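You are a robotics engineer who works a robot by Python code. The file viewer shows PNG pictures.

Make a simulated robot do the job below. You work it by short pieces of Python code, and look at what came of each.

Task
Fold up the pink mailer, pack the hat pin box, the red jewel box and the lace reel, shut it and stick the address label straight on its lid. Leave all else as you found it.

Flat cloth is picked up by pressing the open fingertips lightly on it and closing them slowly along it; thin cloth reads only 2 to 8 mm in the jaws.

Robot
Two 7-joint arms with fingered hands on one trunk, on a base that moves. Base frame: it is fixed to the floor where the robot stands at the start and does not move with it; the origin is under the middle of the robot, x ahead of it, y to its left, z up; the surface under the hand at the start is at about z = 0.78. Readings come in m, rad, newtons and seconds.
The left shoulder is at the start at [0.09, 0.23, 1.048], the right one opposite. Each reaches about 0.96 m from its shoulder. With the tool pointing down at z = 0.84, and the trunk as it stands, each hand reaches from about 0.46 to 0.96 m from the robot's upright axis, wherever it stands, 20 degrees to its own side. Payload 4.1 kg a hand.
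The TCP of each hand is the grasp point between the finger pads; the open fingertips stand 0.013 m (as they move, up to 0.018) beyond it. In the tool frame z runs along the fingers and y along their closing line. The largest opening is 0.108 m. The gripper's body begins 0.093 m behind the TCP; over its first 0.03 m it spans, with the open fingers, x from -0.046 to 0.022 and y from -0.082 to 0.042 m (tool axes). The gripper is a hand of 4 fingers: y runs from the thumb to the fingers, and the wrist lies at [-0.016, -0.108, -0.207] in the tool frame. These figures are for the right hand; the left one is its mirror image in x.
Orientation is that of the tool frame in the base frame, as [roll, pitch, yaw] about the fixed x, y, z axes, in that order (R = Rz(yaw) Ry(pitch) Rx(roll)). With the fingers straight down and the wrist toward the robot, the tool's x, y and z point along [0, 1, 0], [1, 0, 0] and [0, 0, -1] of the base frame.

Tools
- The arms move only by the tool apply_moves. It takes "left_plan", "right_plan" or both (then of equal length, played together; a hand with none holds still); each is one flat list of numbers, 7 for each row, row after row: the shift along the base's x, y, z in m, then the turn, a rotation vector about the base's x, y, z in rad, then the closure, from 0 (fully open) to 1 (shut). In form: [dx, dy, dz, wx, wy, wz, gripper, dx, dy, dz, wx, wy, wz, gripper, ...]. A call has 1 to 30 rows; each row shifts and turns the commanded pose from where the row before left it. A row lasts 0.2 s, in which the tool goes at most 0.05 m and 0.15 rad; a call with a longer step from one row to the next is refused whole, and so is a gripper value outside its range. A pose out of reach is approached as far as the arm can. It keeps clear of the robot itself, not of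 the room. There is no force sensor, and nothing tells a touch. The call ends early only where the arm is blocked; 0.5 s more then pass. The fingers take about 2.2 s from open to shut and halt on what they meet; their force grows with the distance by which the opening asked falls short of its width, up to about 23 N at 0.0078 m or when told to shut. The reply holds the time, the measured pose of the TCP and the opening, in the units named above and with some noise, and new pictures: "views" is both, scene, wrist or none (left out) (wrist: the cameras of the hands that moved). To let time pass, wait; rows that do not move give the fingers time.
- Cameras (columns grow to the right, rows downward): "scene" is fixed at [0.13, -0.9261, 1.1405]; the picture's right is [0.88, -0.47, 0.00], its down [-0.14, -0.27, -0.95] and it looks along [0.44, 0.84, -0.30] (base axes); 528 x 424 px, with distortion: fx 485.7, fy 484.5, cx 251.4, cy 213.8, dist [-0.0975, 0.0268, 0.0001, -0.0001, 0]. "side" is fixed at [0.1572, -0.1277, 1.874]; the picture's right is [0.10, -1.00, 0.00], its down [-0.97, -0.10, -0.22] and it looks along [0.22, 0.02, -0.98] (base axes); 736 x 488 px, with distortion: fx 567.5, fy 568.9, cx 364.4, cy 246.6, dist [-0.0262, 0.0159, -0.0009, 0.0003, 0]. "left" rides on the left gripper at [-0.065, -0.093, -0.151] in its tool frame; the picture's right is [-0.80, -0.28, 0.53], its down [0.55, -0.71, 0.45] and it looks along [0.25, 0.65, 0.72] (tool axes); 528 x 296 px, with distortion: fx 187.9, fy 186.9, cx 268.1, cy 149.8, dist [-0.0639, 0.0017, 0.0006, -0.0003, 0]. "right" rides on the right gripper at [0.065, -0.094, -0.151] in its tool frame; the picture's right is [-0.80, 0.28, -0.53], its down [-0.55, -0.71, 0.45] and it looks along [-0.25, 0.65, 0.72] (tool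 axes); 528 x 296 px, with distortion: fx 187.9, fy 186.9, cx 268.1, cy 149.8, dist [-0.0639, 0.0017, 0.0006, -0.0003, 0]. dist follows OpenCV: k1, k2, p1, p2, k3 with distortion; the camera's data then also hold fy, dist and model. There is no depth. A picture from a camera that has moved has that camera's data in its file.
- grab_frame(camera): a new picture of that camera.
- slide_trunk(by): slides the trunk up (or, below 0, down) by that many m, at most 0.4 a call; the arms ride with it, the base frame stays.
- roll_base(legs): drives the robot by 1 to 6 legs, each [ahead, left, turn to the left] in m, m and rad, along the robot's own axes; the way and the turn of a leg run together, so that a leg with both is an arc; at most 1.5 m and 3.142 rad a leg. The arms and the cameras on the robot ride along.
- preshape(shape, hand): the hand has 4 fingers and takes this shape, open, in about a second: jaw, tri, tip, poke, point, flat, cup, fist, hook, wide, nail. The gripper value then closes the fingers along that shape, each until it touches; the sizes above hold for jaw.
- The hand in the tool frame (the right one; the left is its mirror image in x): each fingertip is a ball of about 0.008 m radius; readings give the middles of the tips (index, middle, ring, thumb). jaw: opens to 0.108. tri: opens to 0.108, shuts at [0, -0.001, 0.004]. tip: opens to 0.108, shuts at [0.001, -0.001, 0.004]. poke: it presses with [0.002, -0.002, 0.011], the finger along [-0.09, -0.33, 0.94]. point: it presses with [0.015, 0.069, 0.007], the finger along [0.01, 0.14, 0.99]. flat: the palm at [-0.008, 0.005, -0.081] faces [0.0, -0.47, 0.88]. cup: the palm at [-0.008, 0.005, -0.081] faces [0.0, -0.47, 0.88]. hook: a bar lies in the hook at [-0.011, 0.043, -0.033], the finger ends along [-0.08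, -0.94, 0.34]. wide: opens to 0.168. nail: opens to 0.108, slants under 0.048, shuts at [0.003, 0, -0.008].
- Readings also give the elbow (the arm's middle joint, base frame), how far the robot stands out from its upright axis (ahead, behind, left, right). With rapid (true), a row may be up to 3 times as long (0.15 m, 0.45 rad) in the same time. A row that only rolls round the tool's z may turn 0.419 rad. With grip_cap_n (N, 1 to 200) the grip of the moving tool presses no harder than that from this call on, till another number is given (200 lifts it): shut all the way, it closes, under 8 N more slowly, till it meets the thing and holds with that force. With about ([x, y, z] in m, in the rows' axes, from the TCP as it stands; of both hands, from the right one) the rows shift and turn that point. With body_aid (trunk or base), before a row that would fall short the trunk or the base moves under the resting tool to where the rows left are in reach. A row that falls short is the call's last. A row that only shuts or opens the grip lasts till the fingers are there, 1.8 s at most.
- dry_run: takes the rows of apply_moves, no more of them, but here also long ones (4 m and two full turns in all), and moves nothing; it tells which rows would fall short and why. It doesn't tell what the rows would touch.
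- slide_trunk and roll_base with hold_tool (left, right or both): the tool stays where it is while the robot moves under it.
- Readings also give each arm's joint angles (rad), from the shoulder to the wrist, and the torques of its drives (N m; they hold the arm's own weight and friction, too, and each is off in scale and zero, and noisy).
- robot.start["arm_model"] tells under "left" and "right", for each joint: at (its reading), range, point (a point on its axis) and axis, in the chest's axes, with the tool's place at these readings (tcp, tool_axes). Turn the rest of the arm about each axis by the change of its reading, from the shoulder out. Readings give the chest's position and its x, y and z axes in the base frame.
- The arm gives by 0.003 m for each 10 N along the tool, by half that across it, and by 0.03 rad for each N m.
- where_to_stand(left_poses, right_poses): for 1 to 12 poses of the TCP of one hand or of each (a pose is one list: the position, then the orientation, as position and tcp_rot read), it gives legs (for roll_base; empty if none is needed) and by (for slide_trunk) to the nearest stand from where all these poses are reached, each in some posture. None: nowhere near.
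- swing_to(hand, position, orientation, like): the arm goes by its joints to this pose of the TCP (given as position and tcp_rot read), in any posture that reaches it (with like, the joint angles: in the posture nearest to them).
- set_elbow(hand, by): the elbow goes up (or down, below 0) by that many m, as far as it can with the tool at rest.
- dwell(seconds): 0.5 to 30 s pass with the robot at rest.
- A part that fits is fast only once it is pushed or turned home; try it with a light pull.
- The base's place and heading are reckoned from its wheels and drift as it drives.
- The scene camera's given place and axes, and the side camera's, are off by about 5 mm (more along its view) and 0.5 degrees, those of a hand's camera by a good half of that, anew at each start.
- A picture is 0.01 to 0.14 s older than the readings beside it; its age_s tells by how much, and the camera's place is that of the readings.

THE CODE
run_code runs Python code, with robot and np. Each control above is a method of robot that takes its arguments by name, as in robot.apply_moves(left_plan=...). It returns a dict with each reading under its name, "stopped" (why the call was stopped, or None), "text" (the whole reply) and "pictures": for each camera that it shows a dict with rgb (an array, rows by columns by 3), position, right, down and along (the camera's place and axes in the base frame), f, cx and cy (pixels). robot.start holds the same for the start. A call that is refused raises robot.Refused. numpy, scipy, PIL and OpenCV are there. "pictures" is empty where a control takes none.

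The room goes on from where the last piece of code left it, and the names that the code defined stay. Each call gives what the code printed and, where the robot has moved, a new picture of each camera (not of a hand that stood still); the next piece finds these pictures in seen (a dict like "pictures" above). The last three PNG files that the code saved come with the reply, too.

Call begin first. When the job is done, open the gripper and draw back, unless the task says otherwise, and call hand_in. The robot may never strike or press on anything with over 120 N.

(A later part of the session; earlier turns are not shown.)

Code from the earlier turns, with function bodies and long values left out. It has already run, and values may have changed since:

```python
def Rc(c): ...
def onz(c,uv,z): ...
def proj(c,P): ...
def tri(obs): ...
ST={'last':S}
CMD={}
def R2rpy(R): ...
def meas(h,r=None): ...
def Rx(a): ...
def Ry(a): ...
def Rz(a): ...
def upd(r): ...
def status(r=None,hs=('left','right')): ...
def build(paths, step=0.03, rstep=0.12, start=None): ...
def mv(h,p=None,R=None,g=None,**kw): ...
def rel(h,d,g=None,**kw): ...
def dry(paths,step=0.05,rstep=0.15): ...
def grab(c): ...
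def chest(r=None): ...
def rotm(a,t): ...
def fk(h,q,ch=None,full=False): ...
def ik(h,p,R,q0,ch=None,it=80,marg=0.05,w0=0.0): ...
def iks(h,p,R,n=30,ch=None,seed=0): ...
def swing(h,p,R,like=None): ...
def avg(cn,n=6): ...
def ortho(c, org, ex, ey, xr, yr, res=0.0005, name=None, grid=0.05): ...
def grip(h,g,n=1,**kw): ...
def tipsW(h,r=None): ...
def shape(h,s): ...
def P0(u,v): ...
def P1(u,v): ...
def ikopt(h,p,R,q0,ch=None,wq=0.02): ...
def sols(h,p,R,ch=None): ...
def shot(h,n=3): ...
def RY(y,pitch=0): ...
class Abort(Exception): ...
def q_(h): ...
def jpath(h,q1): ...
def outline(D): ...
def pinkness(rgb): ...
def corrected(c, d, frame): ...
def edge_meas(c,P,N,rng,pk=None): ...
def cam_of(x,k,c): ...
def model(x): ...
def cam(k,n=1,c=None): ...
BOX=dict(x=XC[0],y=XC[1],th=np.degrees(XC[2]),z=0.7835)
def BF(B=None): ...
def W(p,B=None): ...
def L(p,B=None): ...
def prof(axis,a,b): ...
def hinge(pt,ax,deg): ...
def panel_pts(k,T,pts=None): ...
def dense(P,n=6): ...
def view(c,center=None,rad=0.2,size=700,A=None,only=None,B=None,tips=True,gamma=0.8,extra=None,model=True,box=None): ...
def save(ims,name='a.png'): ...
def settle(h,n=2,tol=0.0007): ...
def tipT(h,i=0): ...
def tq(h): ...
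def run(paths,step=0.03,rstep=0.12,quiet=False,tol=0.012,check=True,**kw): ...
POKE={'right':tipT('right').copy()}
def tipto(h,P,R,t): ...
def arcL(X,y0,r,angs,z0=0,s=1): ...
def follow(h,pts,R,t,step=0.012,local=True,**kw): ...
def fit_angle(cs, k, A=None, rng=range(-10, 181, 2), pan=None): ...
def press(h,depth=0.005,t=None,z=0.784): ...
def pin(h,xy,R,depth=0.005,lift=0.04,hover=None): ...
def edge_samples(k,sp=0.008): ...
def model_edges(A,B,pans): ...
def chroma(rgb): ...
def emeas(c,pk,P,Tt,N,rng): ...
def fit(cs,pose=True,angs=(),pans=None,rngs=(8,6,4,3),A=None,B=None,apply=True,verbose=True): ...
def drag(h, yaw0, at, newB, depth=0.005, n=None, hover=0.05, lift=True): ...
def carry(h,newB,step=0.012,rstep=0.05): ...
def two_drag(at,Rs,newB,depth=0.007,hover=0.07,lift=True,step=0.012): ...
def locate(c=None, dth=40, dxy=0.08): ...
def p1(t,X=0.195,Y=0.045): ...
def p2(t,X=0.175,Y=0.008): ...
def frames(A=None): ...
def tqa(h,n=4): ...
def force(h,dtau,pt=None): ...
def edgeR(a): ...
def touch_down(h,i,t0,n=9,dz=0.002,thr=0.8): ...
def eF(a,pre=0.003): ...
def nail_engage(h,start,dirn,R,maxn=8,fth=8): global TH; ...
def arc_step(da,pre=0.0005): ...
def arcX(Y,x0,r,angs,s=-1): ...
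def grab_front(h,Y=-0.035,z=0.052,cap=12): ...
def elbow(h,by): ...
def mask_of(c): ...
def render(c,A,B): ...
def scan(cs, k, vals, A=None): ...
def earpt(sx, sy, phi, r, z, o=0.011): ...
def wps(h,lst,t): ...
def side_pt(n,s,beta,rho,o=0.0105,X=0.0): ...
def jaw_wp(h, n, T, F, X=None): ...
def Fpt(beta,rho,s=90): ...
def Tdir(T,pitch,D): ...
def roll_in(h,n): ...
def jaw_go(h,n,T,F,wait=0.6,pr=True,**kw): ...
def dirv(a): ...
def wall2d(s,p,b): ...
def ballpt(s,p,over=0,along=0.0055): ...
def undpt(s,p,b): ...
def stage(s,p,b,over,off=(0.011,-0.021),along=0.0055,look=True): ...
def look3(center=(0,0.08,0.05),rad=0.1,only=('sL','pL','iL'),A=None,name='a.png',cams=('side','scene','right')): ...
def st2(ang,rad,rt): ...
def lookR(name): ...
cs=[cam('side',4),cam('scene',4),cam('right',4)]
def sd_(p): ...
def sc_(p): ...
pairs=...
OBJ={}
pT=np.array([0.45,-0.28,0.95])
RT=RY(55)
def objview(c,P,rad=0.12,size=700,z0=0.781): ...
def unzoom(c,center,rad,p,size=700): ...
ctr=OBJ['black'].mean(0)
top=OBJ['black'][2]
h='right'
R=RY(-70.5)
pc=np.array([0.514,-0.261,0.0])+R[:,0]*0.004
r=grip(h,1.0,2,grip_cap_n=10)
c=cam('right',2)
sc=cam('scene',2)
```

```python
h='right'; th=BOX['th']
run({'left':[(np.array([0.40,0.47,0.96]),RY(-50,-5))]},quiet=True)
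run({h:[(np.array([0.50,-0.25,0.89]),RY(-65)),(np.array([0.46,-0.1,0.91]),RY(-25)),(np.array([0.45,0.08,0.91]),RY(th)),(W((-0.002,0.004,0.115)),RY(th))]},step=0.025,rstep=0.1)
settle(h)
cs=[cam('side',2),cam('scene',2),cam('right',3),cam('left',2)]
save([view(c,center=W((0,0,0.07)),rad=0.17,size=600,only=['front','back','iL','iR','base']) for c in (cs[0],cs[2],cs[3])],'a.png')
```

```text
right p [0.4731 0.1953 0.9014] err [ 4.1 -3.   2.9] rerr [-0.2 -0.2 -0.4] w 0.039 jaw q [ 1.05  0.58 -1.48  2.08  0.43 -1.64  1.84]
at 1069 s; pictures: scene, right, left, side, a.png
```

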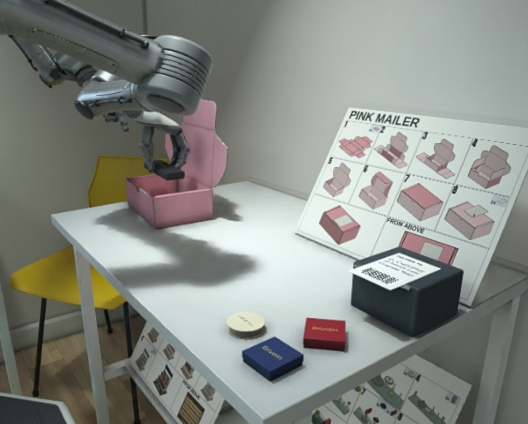

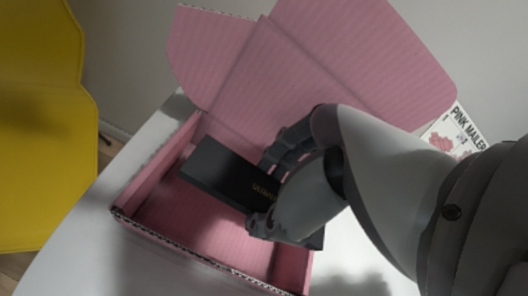

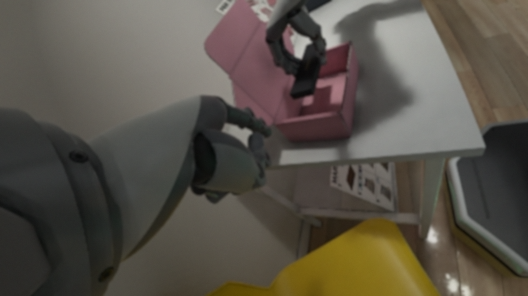

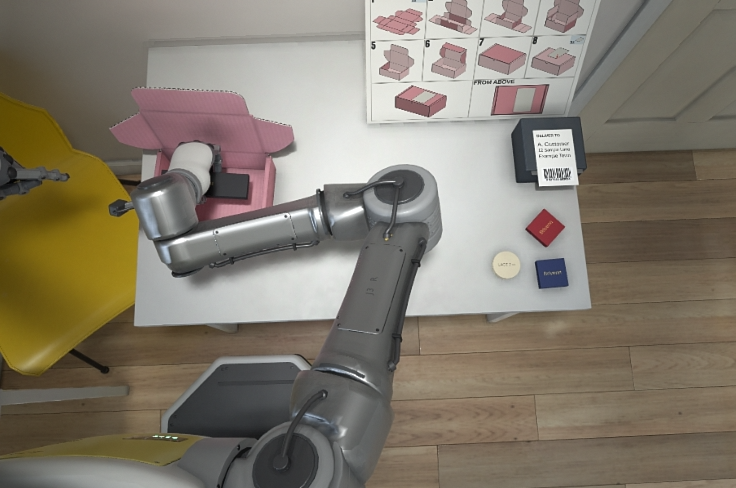

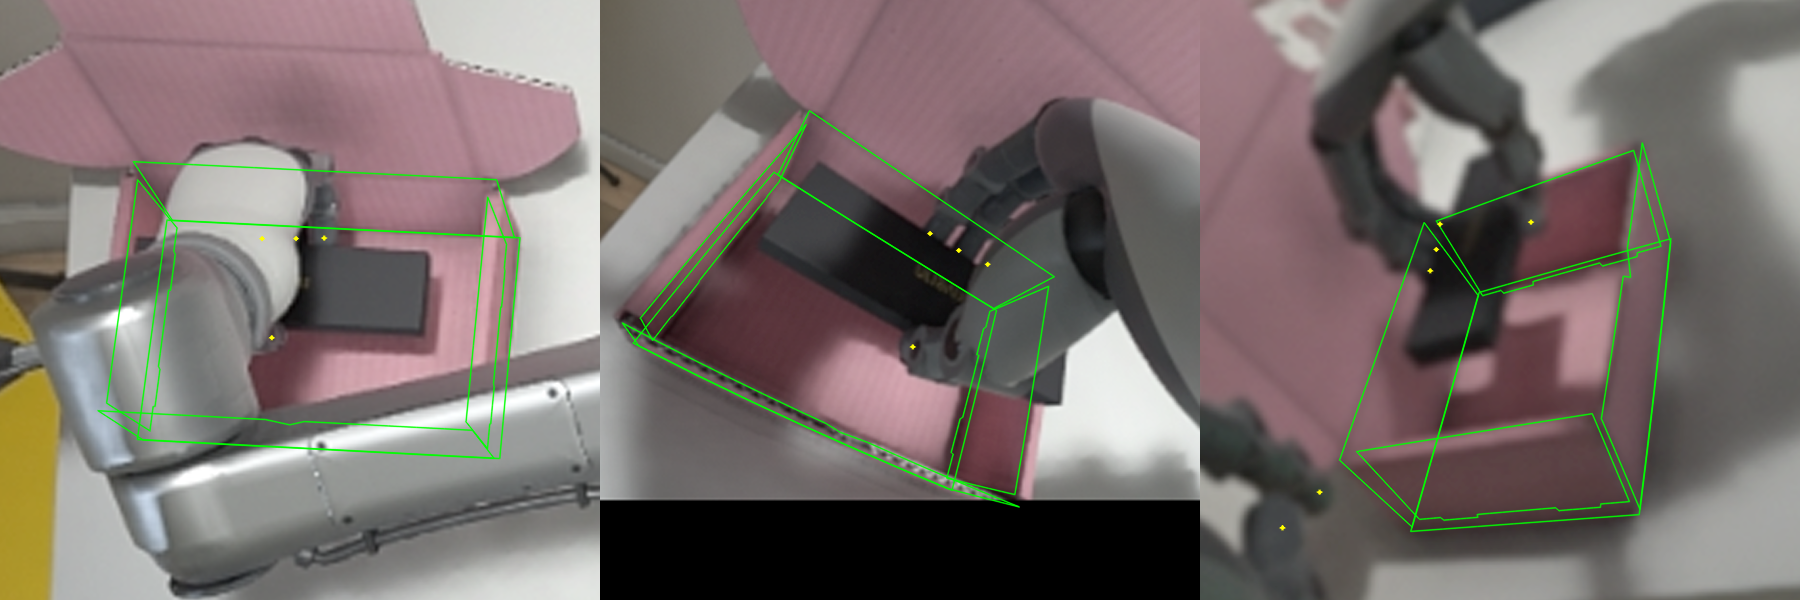

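```python
h='right'
mv(h,W((0.002,0.004,0.035)),step=0.015,quiet=True); settle(h)
mv(h,W((0.003,0.004,0.0145)),step=0.005); settle(h)
print(L(tipsW(h)))
grip(h,0.52,2); upd(robot.dwell(seconds=0.5)); print(ST['last'][h+'_grip_width'])
mv(h,W((-0.002,0.004,0.05)),step=0.01,quiet=True)
mv(h,W((-0.01,0.0,0.12)),step=0.02,quiet=True)
run({h:[(W((-0.05,-0.08,0.13)),RY(th+45)),(W((-0.05,-0.17,0.13)),RY(th+85,-10))]},step=0.03,rstep=0.1)
cs=[cam('side',2),cam('scene',2),cam('right',3)]
fit(cs[:2],angs=['back','lid'],rngs=(5,4,3))
save([view(c,center=W((0,0,0.03)),rad=0.15,size=700,only=['front','back','iL','iR','base']) for c in (cs[0],cs[2])],'a.png')
```

```text
right p [0.4715 0.1996 0.7976] err [-2.4  1.1 -0.4] rerr [-0.3  0.3 -0.2] w 0.0385 jaw q [ 0.93  0.51 -1.58  1.86  0.27 -1.47  1.86]
[[ 0.0283  0.0123  0.012 ]
 [ 0.0292 -0.0063  0.0116]
 [ 0.0286 -0.023   0.0158]
 [-0.0284  0.0006  0.0128]]
0.0519
right p [0.4292 0.0235 0.9132] err [ 1.   1.  -0.3] rerr [ 0.3  0.  -0.4] w 0.0519 jaw q [ 1.49  1.24 -2.24  2.15  0.68  0.13  0.43]
fit n [203, 237] med 0.26 {'x': 0.4726, 'y': 0.1951, 'th': 2.5146, 'z': 0.7835} {'back': 83.3, 'lid': 1.7}
at 1084 s; pictures: scene, right, side, a.png
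```

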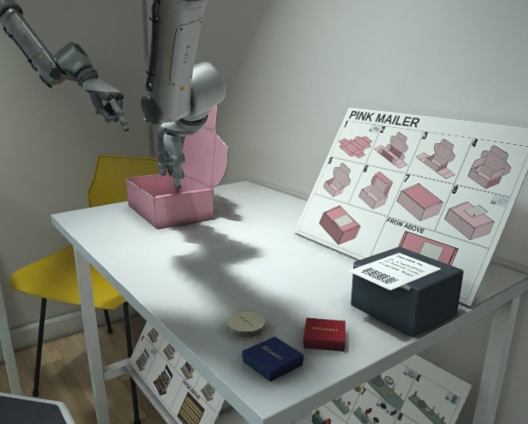

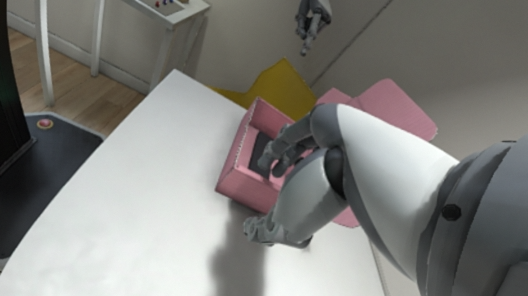

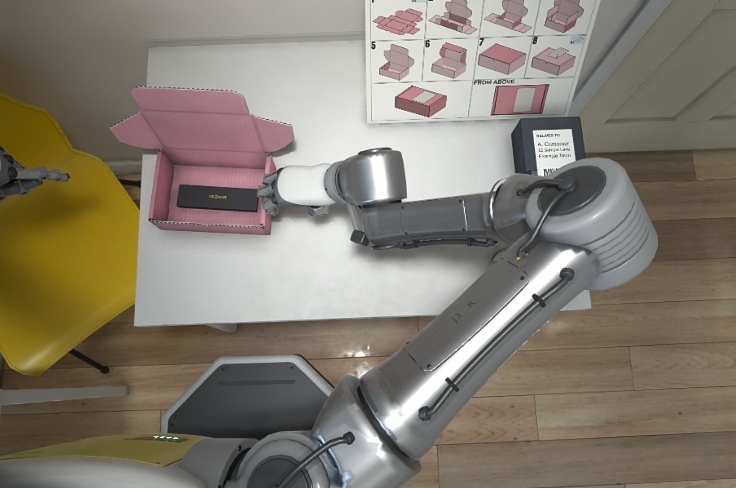

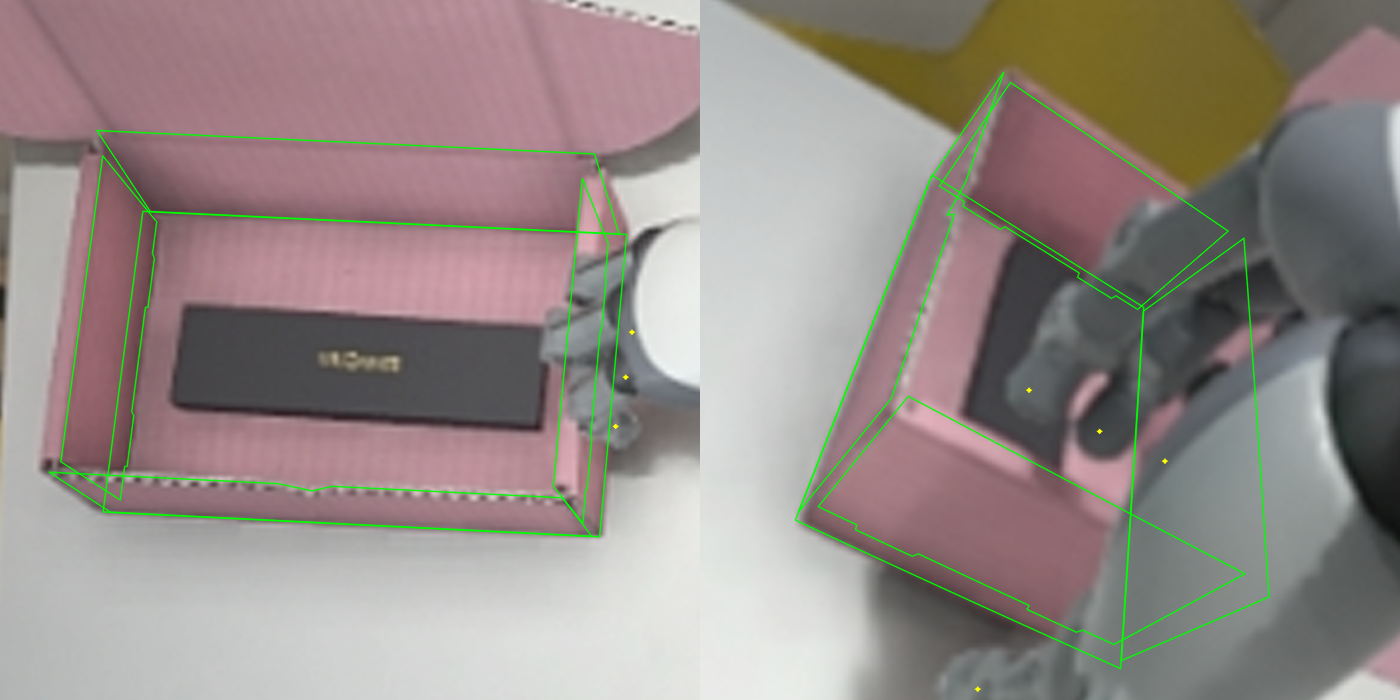

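```python
h='right'; th=BOX['th']
Pk=onz(cs[0],np.array([unzoom(cs[0],W((0,0,0.03)),0.15,p) for p in [(185,304),(548,326),(540,426),(172,402)]]),0.799); print(L(Pk))
shape(h,'poke'); R=RY(th+90,-6)
follow(h,[(-0.038,-0.06,0.125),(-0.038,-0.002,0.11),(-0.038,-0.002,0.04)],R,POKE[h],step=0.025,quiet=True); settle(h)
follow(h,[(-0.038,-0.002,0.0105)],R,POKE[h],step=0.01,quiet=True); settle(h)
follow(h,[(0.012,-0.002,0.0105)],R,POKE[h],step=0.006)
follow(h,[(0.0,-0.002,0.012),(-0.01,-0.002,0.12),(-0.05,-0.19,0.15)],R,POKE[h],step=0.025,quiet=True)
cs=[cam('side',2),cam('scene',2),cam('right',3)]
fit(cs[:2],angs=['back','lid'],rngs=(5,4,3))
save([view(c,center=W((0,0,0.03)),rad=0.15,size=700,only=['front','back','iL','iR','base']) for c in (cs[0],cs[2])],'a.png')
```

```text
[[ 0.0217  0.0787  0.0155]
 [ 0.0197 -0.081   0.0155]
 [-0.0255 -0.0817  0.0155]
 [-0.0229  0.0789  0.0155]]
right p [0.4897 0.1927 0.7957] err [ 1.9  0.4 -1.2] rerr [-0.1  0.2  0. ] w 0.0001 poke q [ 1.39  0.65 -2.16  1.65  0.78  0.11  0.52]
fit n [240, 230] med 0.25 {'x': 0.4729, 'y': 0.1949, 'th': 2.5483, 'z': 0.7835} {'back': 84.0, 'lid': 0.9}
at 1099 s; pictures: scene, right, side, a.png
```

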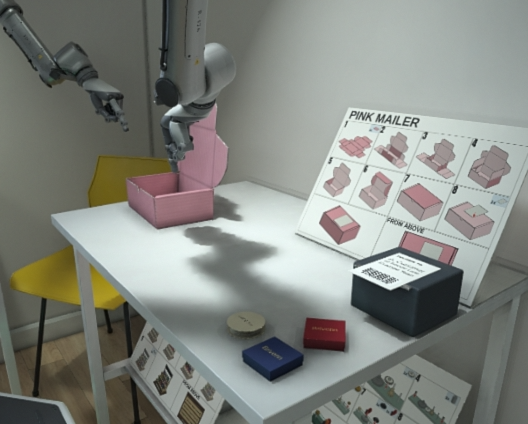

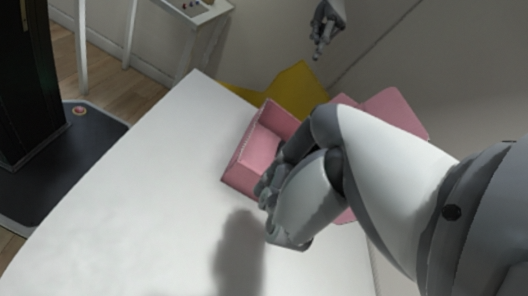

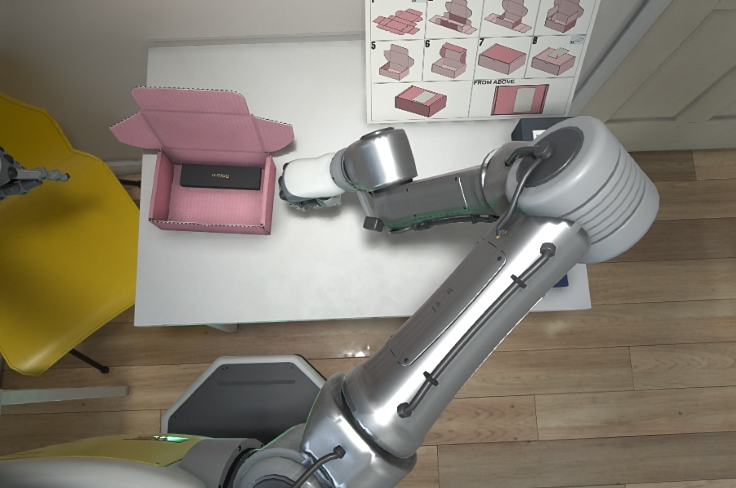

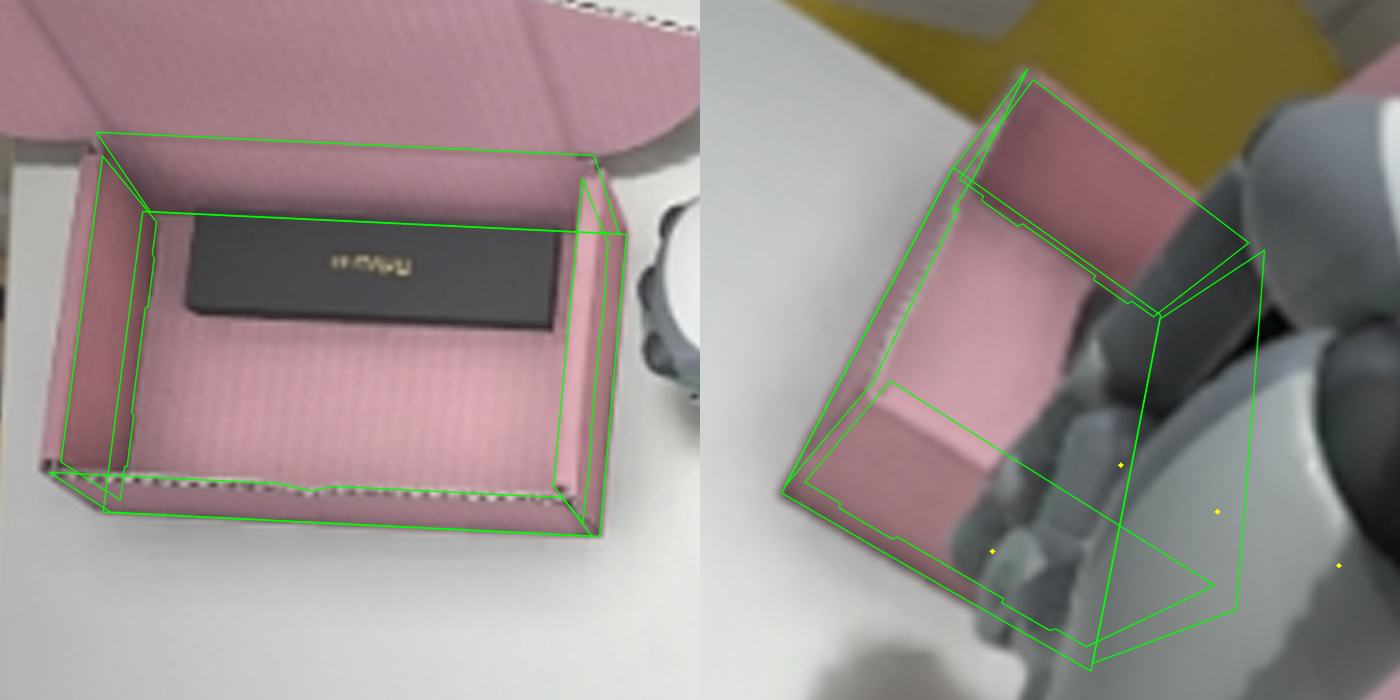

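```python
h='right'
run({h:[(np.array([0.44,-0.15,0.93]),RY(50)),(np.array([0.44,-0.32,0.93]),RY(5)),(np.array([0.45,-0.447,0.91]),RY(-37.7))]})
shape(h,'tri'); grip(h,0.32); settle(h); upd(robot.dwell(seconds=0.5))
p,Rm=meas(h); print((tipsW(h)-p)@Rm, ST['last'][h+'_grip_width'])
c=cam('right',3); sc=cam('scene',2)
save([view(c,center=OBJ['red'].mean(0),rad=0.12,model=False,extra=np.vstack([OBJ['red'],OBJ['label'],OBJ['blue'],OBJ['reel']])),view(sc,center=OBJ['red'].mean(0)+[0,0,0.06],rad=0.15,model=False)],'a.png')
```

```text
right p [ 0.4485 -0.446   0.9101] err [-1.5  1.   0.1] rerr [-0.2  0.1  0.2] w 0.0001 poke q [ 0.66  1.83 -1.57  1.99  0.35 -0.66  2.07]
[[ 0.009   0.0439  0.0046]
 [-0.0086  0.0445  0.0041]
 [-0.0273 -0.0074 -0.0598]
 [-0.005  -0.0437  0.0028]] 0.0738
at 1109 s; pictures: scene, right, side, a.png
```

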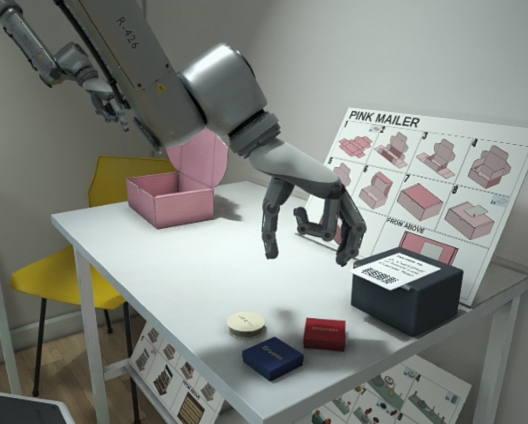

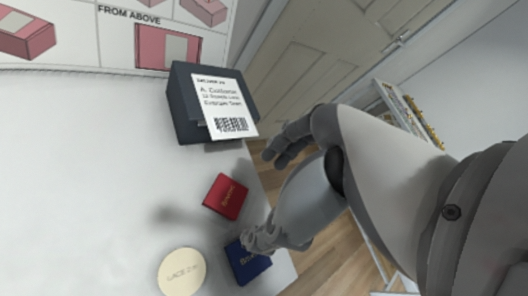

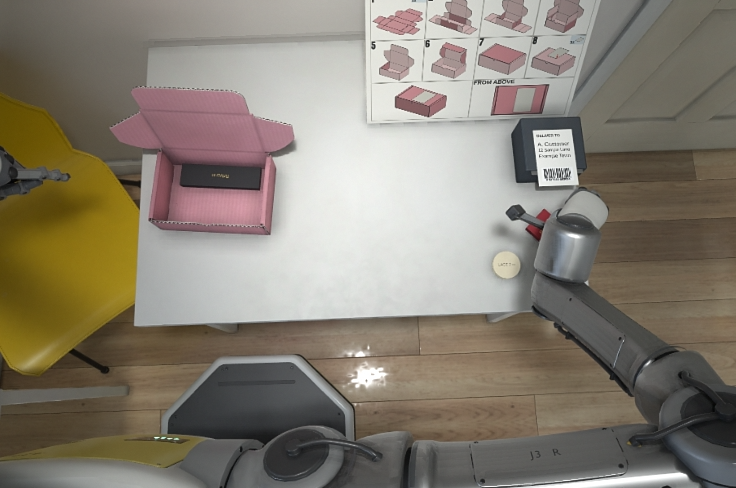

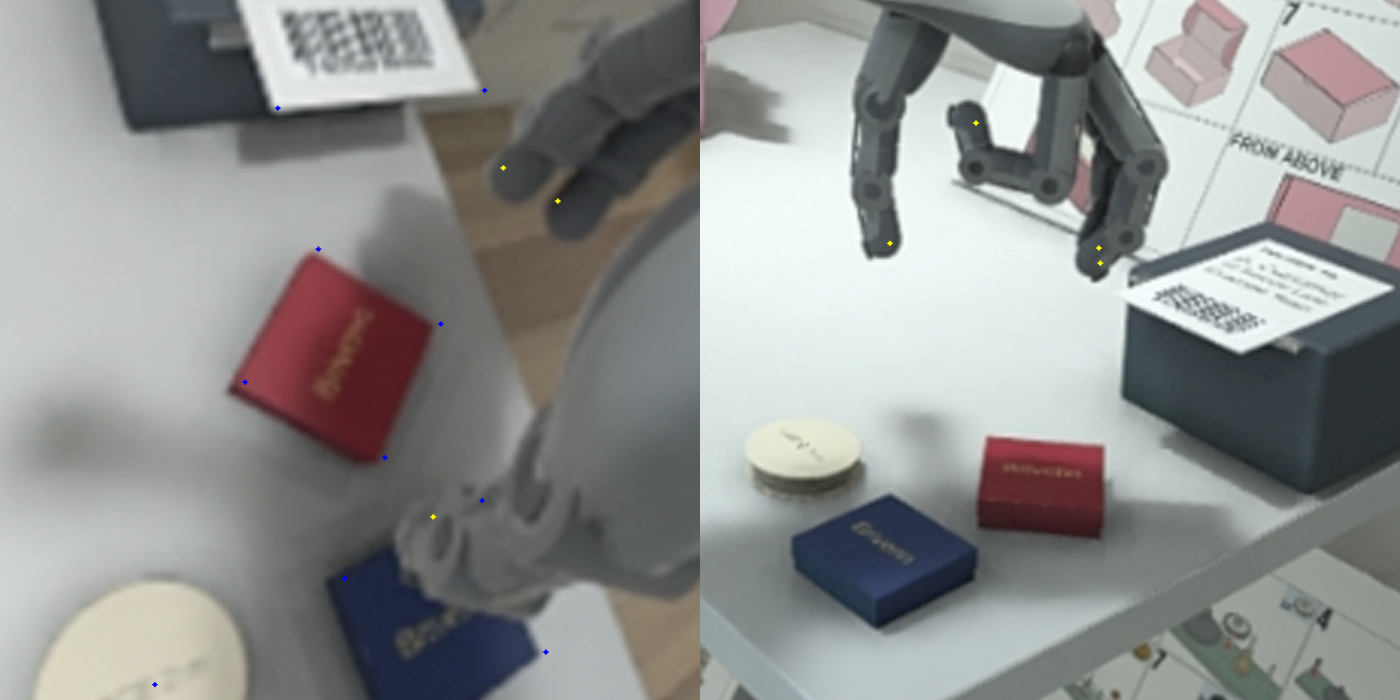

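```python
h='right'; R=RY(-37.7); ctr=np.array([0.4718,-0.4605,0])
grip(h,0.39)
pc=ctr-R[:,0]*0.005-R[:,1]*0.002
mv(h,pc-R[:,0]*0.005-R[:,1]*0.012+[0,0,0.83],R,step=0.02,quiet=True); settle(h)
mv(h,pc-R[:,0]*0.005+[0,0,0.814],R,step=0.008,quiet=True); settle(h)
c=cam('right',2); sc=cam('scene',2)
save([view(c,center=OBJ['red'].mean(0)+[0.02,0,0.02],rad=0.1,model=False),view(sc,center=OBJ['red'].mean(0)+[0,0,0.04],rad=0.1,model=False)],'a.png')
print(tipsW(h))
```

```text
[[ 0.5002 -0.487   0.8083]
 [ 0.4903 -0.5012  0.8083]
 [ 0.4402 -0.4862  0.8716]
 [ 0.4289 -0.448   0.8085]]
at 1113 s; pictures: scene, right, side, a.png
```

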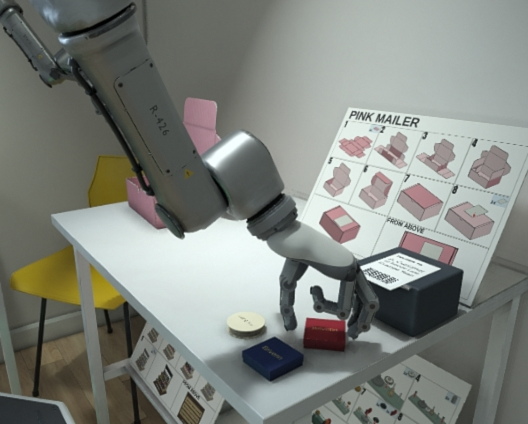

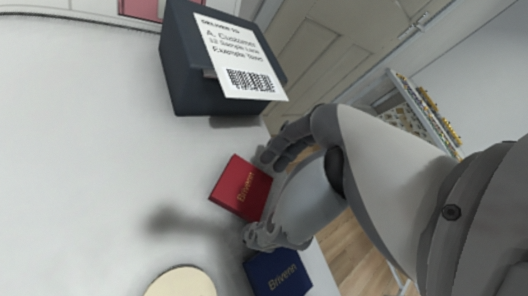

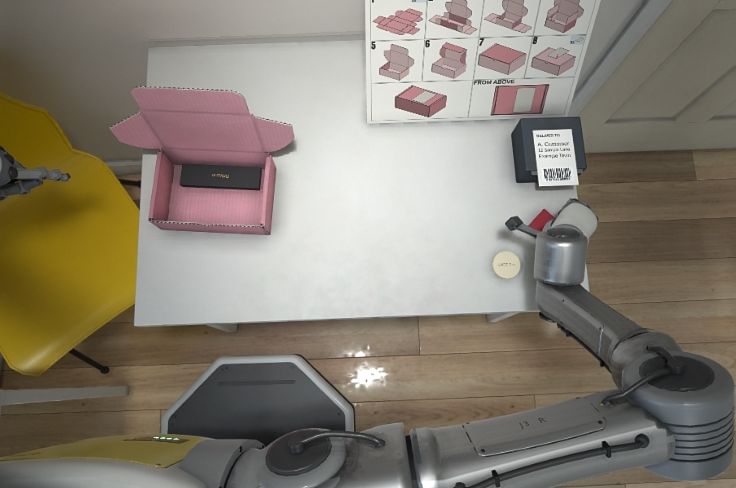

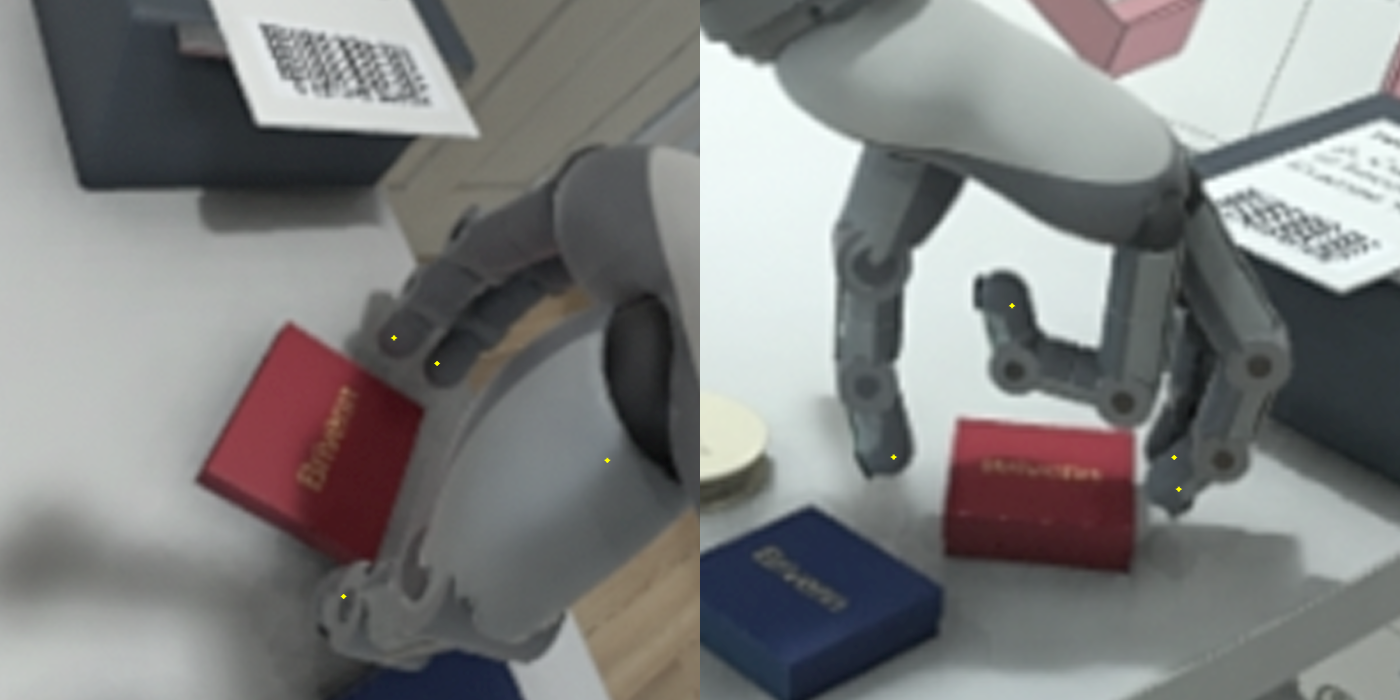

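```python
h='right'
pc=ctr-R[:,0]*0.002-R[:,1]*0.001
mv(h,pc+[0,0,0.803],R,step=0.006,quiet=True); mv(h,pc+[0,0,0.7945],R,step=0.006,quiet=True); settle(h)
r=grip(h,1.0,2,grip_cap_n=8); print('w',r[h+'_grip_width']); print(tipsW(h))
run({h:[(CMD[h][0]+[-0.004,0.004,0.012],None),(CMD[h][0]+[-0.025,0.025,0.05],None)]},step=0.008)
c=cam('right',2); sc=cam('scene',2)
save([view(c,center=meas(h)[0],rad=0.1,model=False),view(sc,center=meas(h)[0],rad=0.12,model=False)],'a.png')
```

```text
w 0.05
[[ 0.4992 -0.4733  0.7908]
 [ 0.4874 -0.4886  0.7907]
 [ 0.4462 -0.4786  0.8617]
 [ 0.4388 -0.4426  0.7924]]
right p [ 0.4432 -0.4358  0.8448] err [-1.6  0.7  0.3] rerr [ 0.2  0.3 -0. ] w 0.0436 tri q [ 0.59  1.7  -1.6   1.89  0.19 -0.67  2.22]
at 1120 s; pictures: scene, right, side, a.png
```

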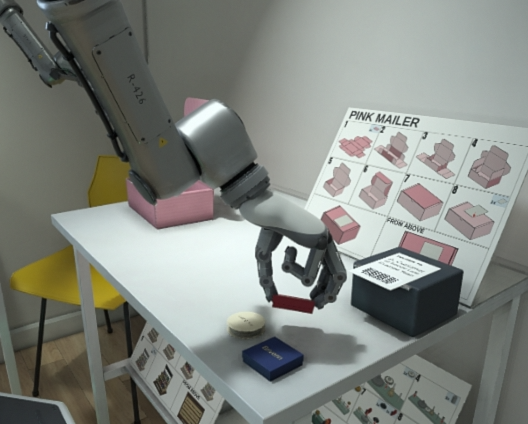

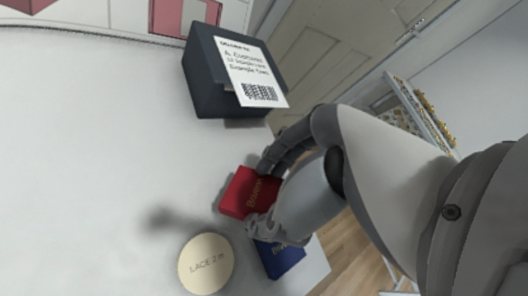

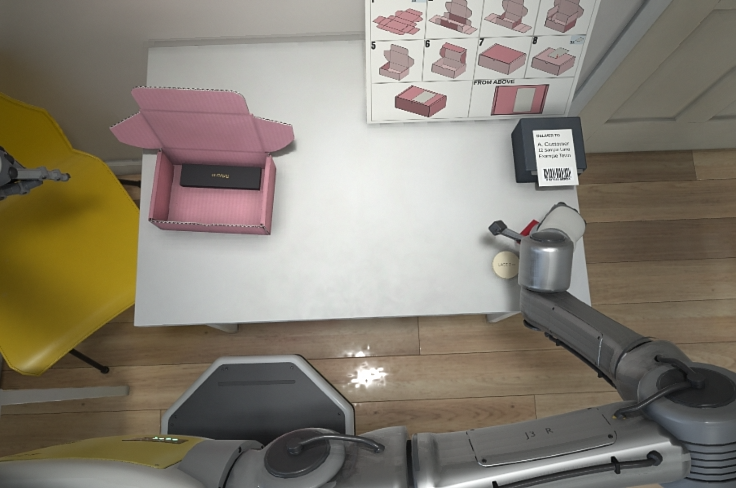

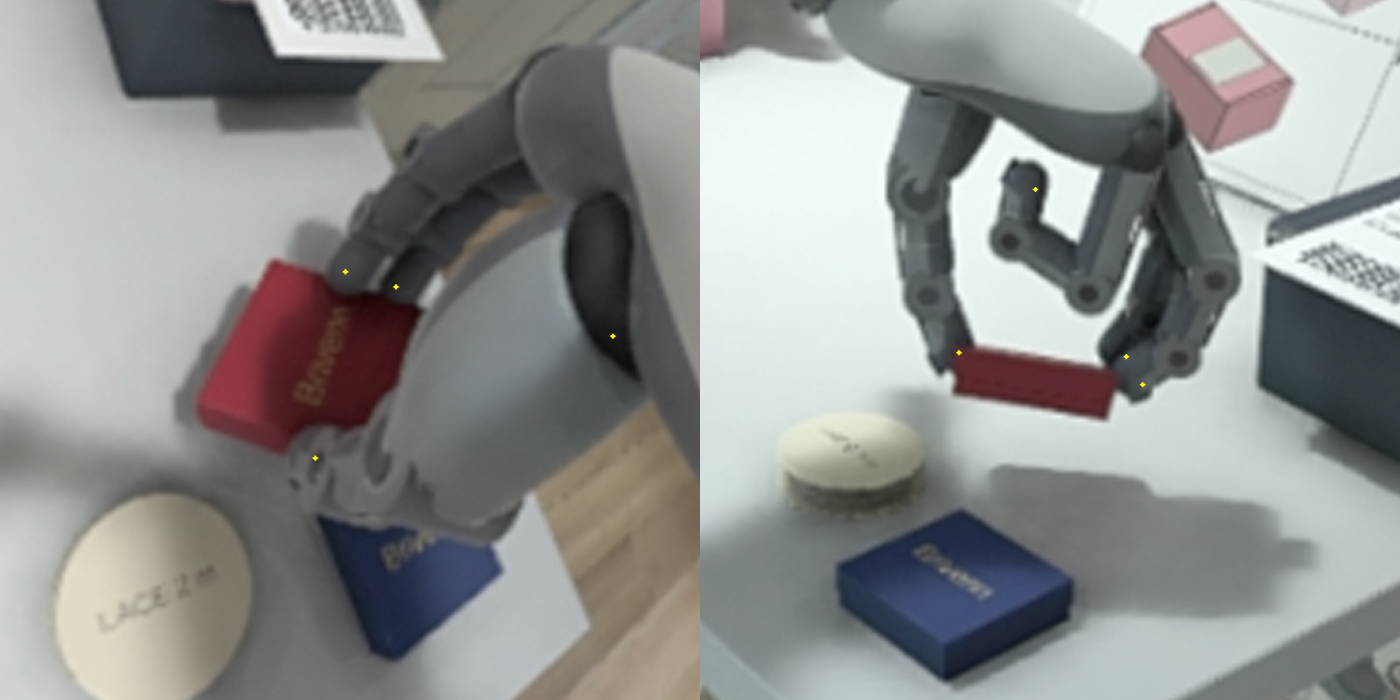

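```python
h='right'
run({h:[(np.array([0.455,-0.40,0.832]),None),(np.array([0.465,-0.30,0.825]),None)]},step=0.01); print(ST['last'][h+'_grip_width'])
mv(h,np.array([0.465,-0.30,0.803]),step=0.004); print(ST['last'][h+'_grip_width'])
c=cam('right',2); sc=cam('scene',2)
save([view(c,center=meas(h)[0],rad=0.1,model=False),view(sc,center=meas(h)[0],rad=0.1,model=False)],'a.png')
```

```text
right p [ 0.4641 -0.2991  0.825 ] err [-0.9  0.9  0. ] rerr [ 0.2  0.3 -0. ] w 0.0438 tri q [ 0.64  1.49 -1.54  2.06  0.26 -1.06  2.22]
0.0438
right p [ 0.4646 -0.2982  0.8089] err [-0.4  1.8  5.9] rerr [-0.1 -0.2 -0.2] w 0.0227 tri q [ 0.62  1.45 -1.54  2.01  0.22 -1.05  2.23]
0.0227
at 1126 s; pictures: scene, right, side, a.png
```

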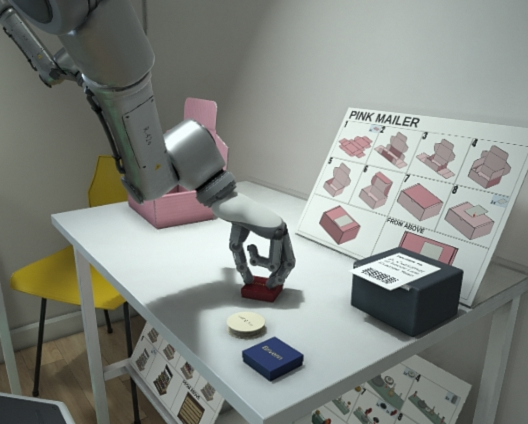

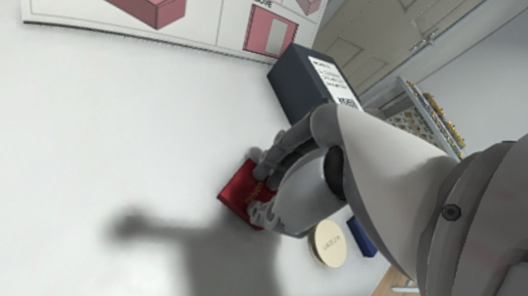

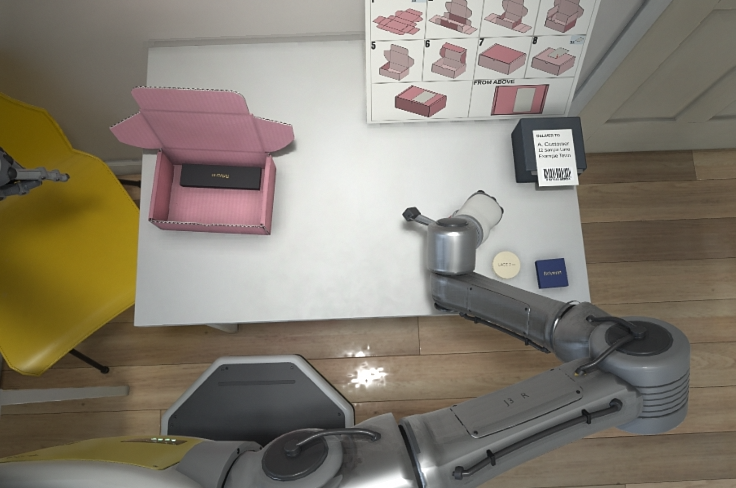

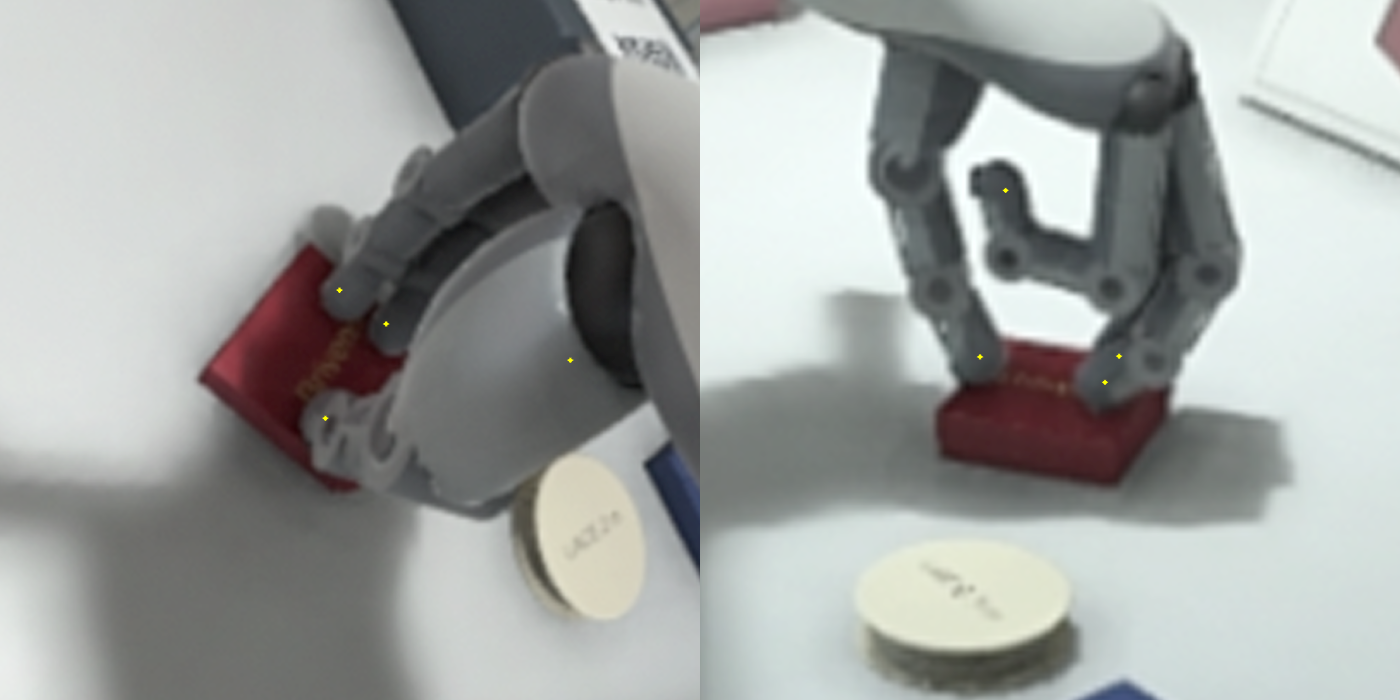

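```python
h='right'
grip(h,0.78,1)
rel(h,(0,0,0.03),step=0.01,quiet=True,tol=0.02)
shape(h,'jaw')
run({h:[(np.array([0.45,-0.33,0.89]),RY(0)),(np.array([0.46,-0.40,0.92]),RY(45))]})
cs=[cam('side',3),cam('scene',3),cam('right',3)]
ctr=np.array([0.468,-0.298,0.7985])
save([view(c,center=ctr,rad=0.06,model=False,size=600,tips=False) for c in cs],'a.png')
```

```text
right p [ 0.4578 -0.3991  0.9214] err [-2.2  0.9  1.4] rerr [-0.1  0.4 -0.2] w 0.1051 jaw q [ 0.3   1.74 -1.11  1.49 -0.25  0.6   1.45]
at 1132 s; pictures: scene, right, side, a.png
```

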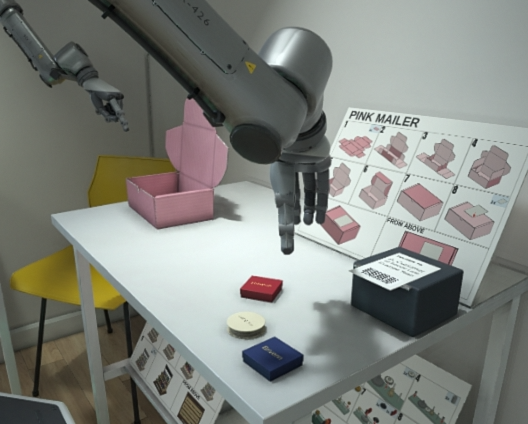

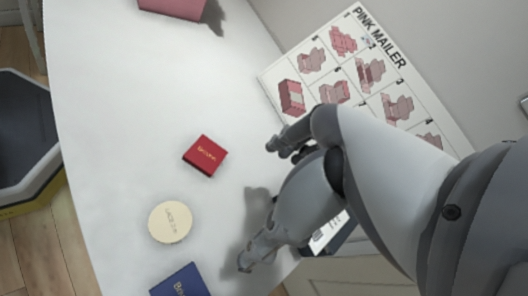

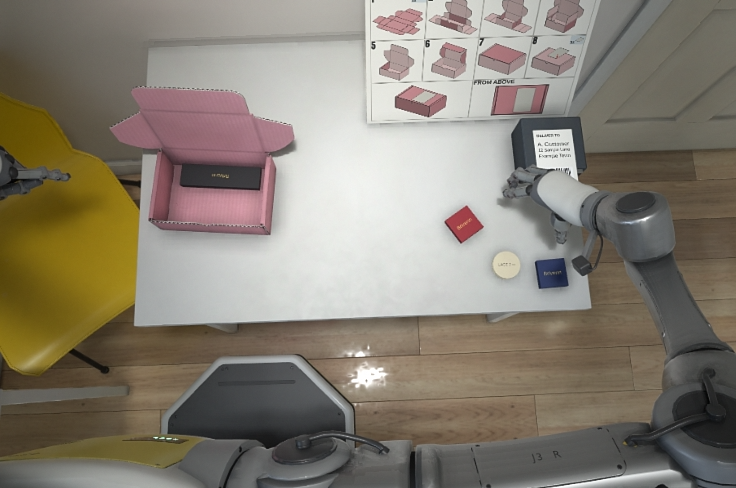

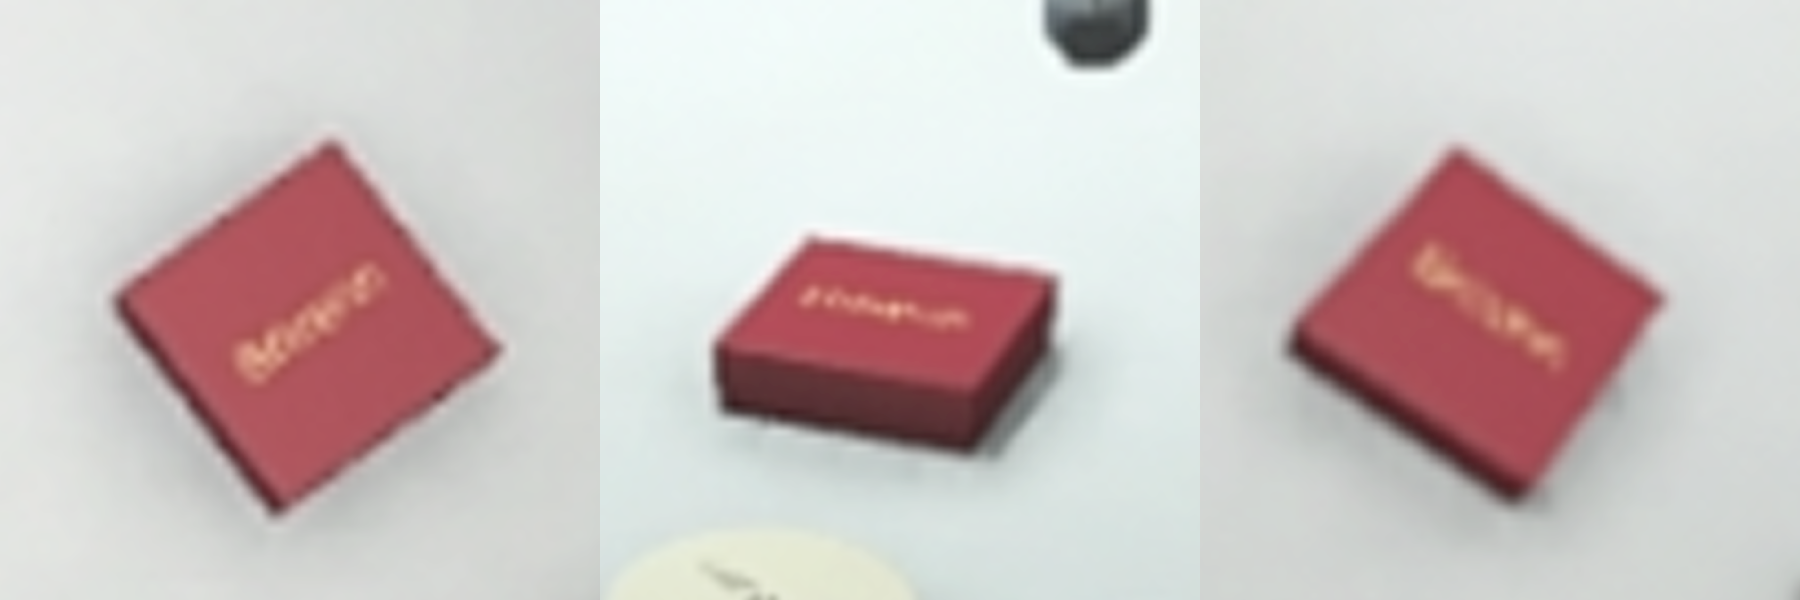

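```python
px=[[(332,140),(1059,277),(1666,298)],[(502,350),(973,393),(1528,486)],[(284,508),(715,345),(1297,322)],[(124,293),(809,238),(1456,145)]]
P=[]
for row in px:
    r=tri([(c,unzoom(c,ctr,0.06,(p[0]-600*i,p[1]),600)) for i,(c,p) in enumerate(zip(cs,row))]); print(r); P.append(r[0])
P=np.array(P); d=np.roll(P,-1,0)-P; ang=np.degrees(np.arctan2(d[:,1],d[:,0])); print(P.mean(0),np.linalg.norm(d,axis=1),ang)
yaw=np.mean((ang+0)%90); print(yaw)
h='right'; R=RY(yaw); pc=P.mean(0)*[1,1,0]+R[:,0]*0.007
run({h:[(pc+[0,0,0.89],R,0.3),(pc+[0,0,0.825],R,0.3)]},step=0.025,quiet=True); settle(h)
mv(h,pc+[0,0,0.7925],R,step=0.008); settle(h)
print(tipsW(h))
sc=cam('scene',2); c=cam('right',2)
save([view(c,center=meas(h)[0],rad=0.08,model=False),view(sc,center=meas(h)[0],rad=0.08,model=False)],'a.png')
```

```text
(array([ 0.5027, -0.3026,  0.7981]), [array([ 0. , -0.3]), array([ 0.1, -0.2]), array([-0.6,  0.2])])
(array([ 0.4618, -0.3382,  0.798 ]), [array([-0.3, -0.1]), array([ 0.2, -0.4]), array([-0.3,  0.6])])
(array([ 0.427 , -0.2972,  0.798 ]), [array([ 0. , -0.9]), array([ 0. , -0.1]), array([-1.2,  0.4])])
(array([ 0.4669, -0.2624,  0.7986]), [array([-0.1, -0.4]), array([ 0.4, -0.4]), array([-0.9,  0.5])])
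[ 0.4646 -0.3001  0.7982] [0.0542 0.0538 0.053  0.0539] [-138.9455  130.3762   41.1028  -48.2926]
41.060229434068795
right p [ 0.458  -0.2958  0.7945] err [-2.  -0.9  2. ] rerr [ 0.  -0.2 -0. ] w 0.0756 jaw q [ 0.31  1.47 -1.17  1.55 -0.45  0.25  1.6 ]
[[ 0.4886 -0.2584  0.7886]
 [ 0.5002 -0.2738  0.7887]
 [ 0.5138 -0.2845  0.7934]
 [ 0.4302 -0.3287  0.7896]]
at 1137 s; pictures: scene, right, side, a.png
```

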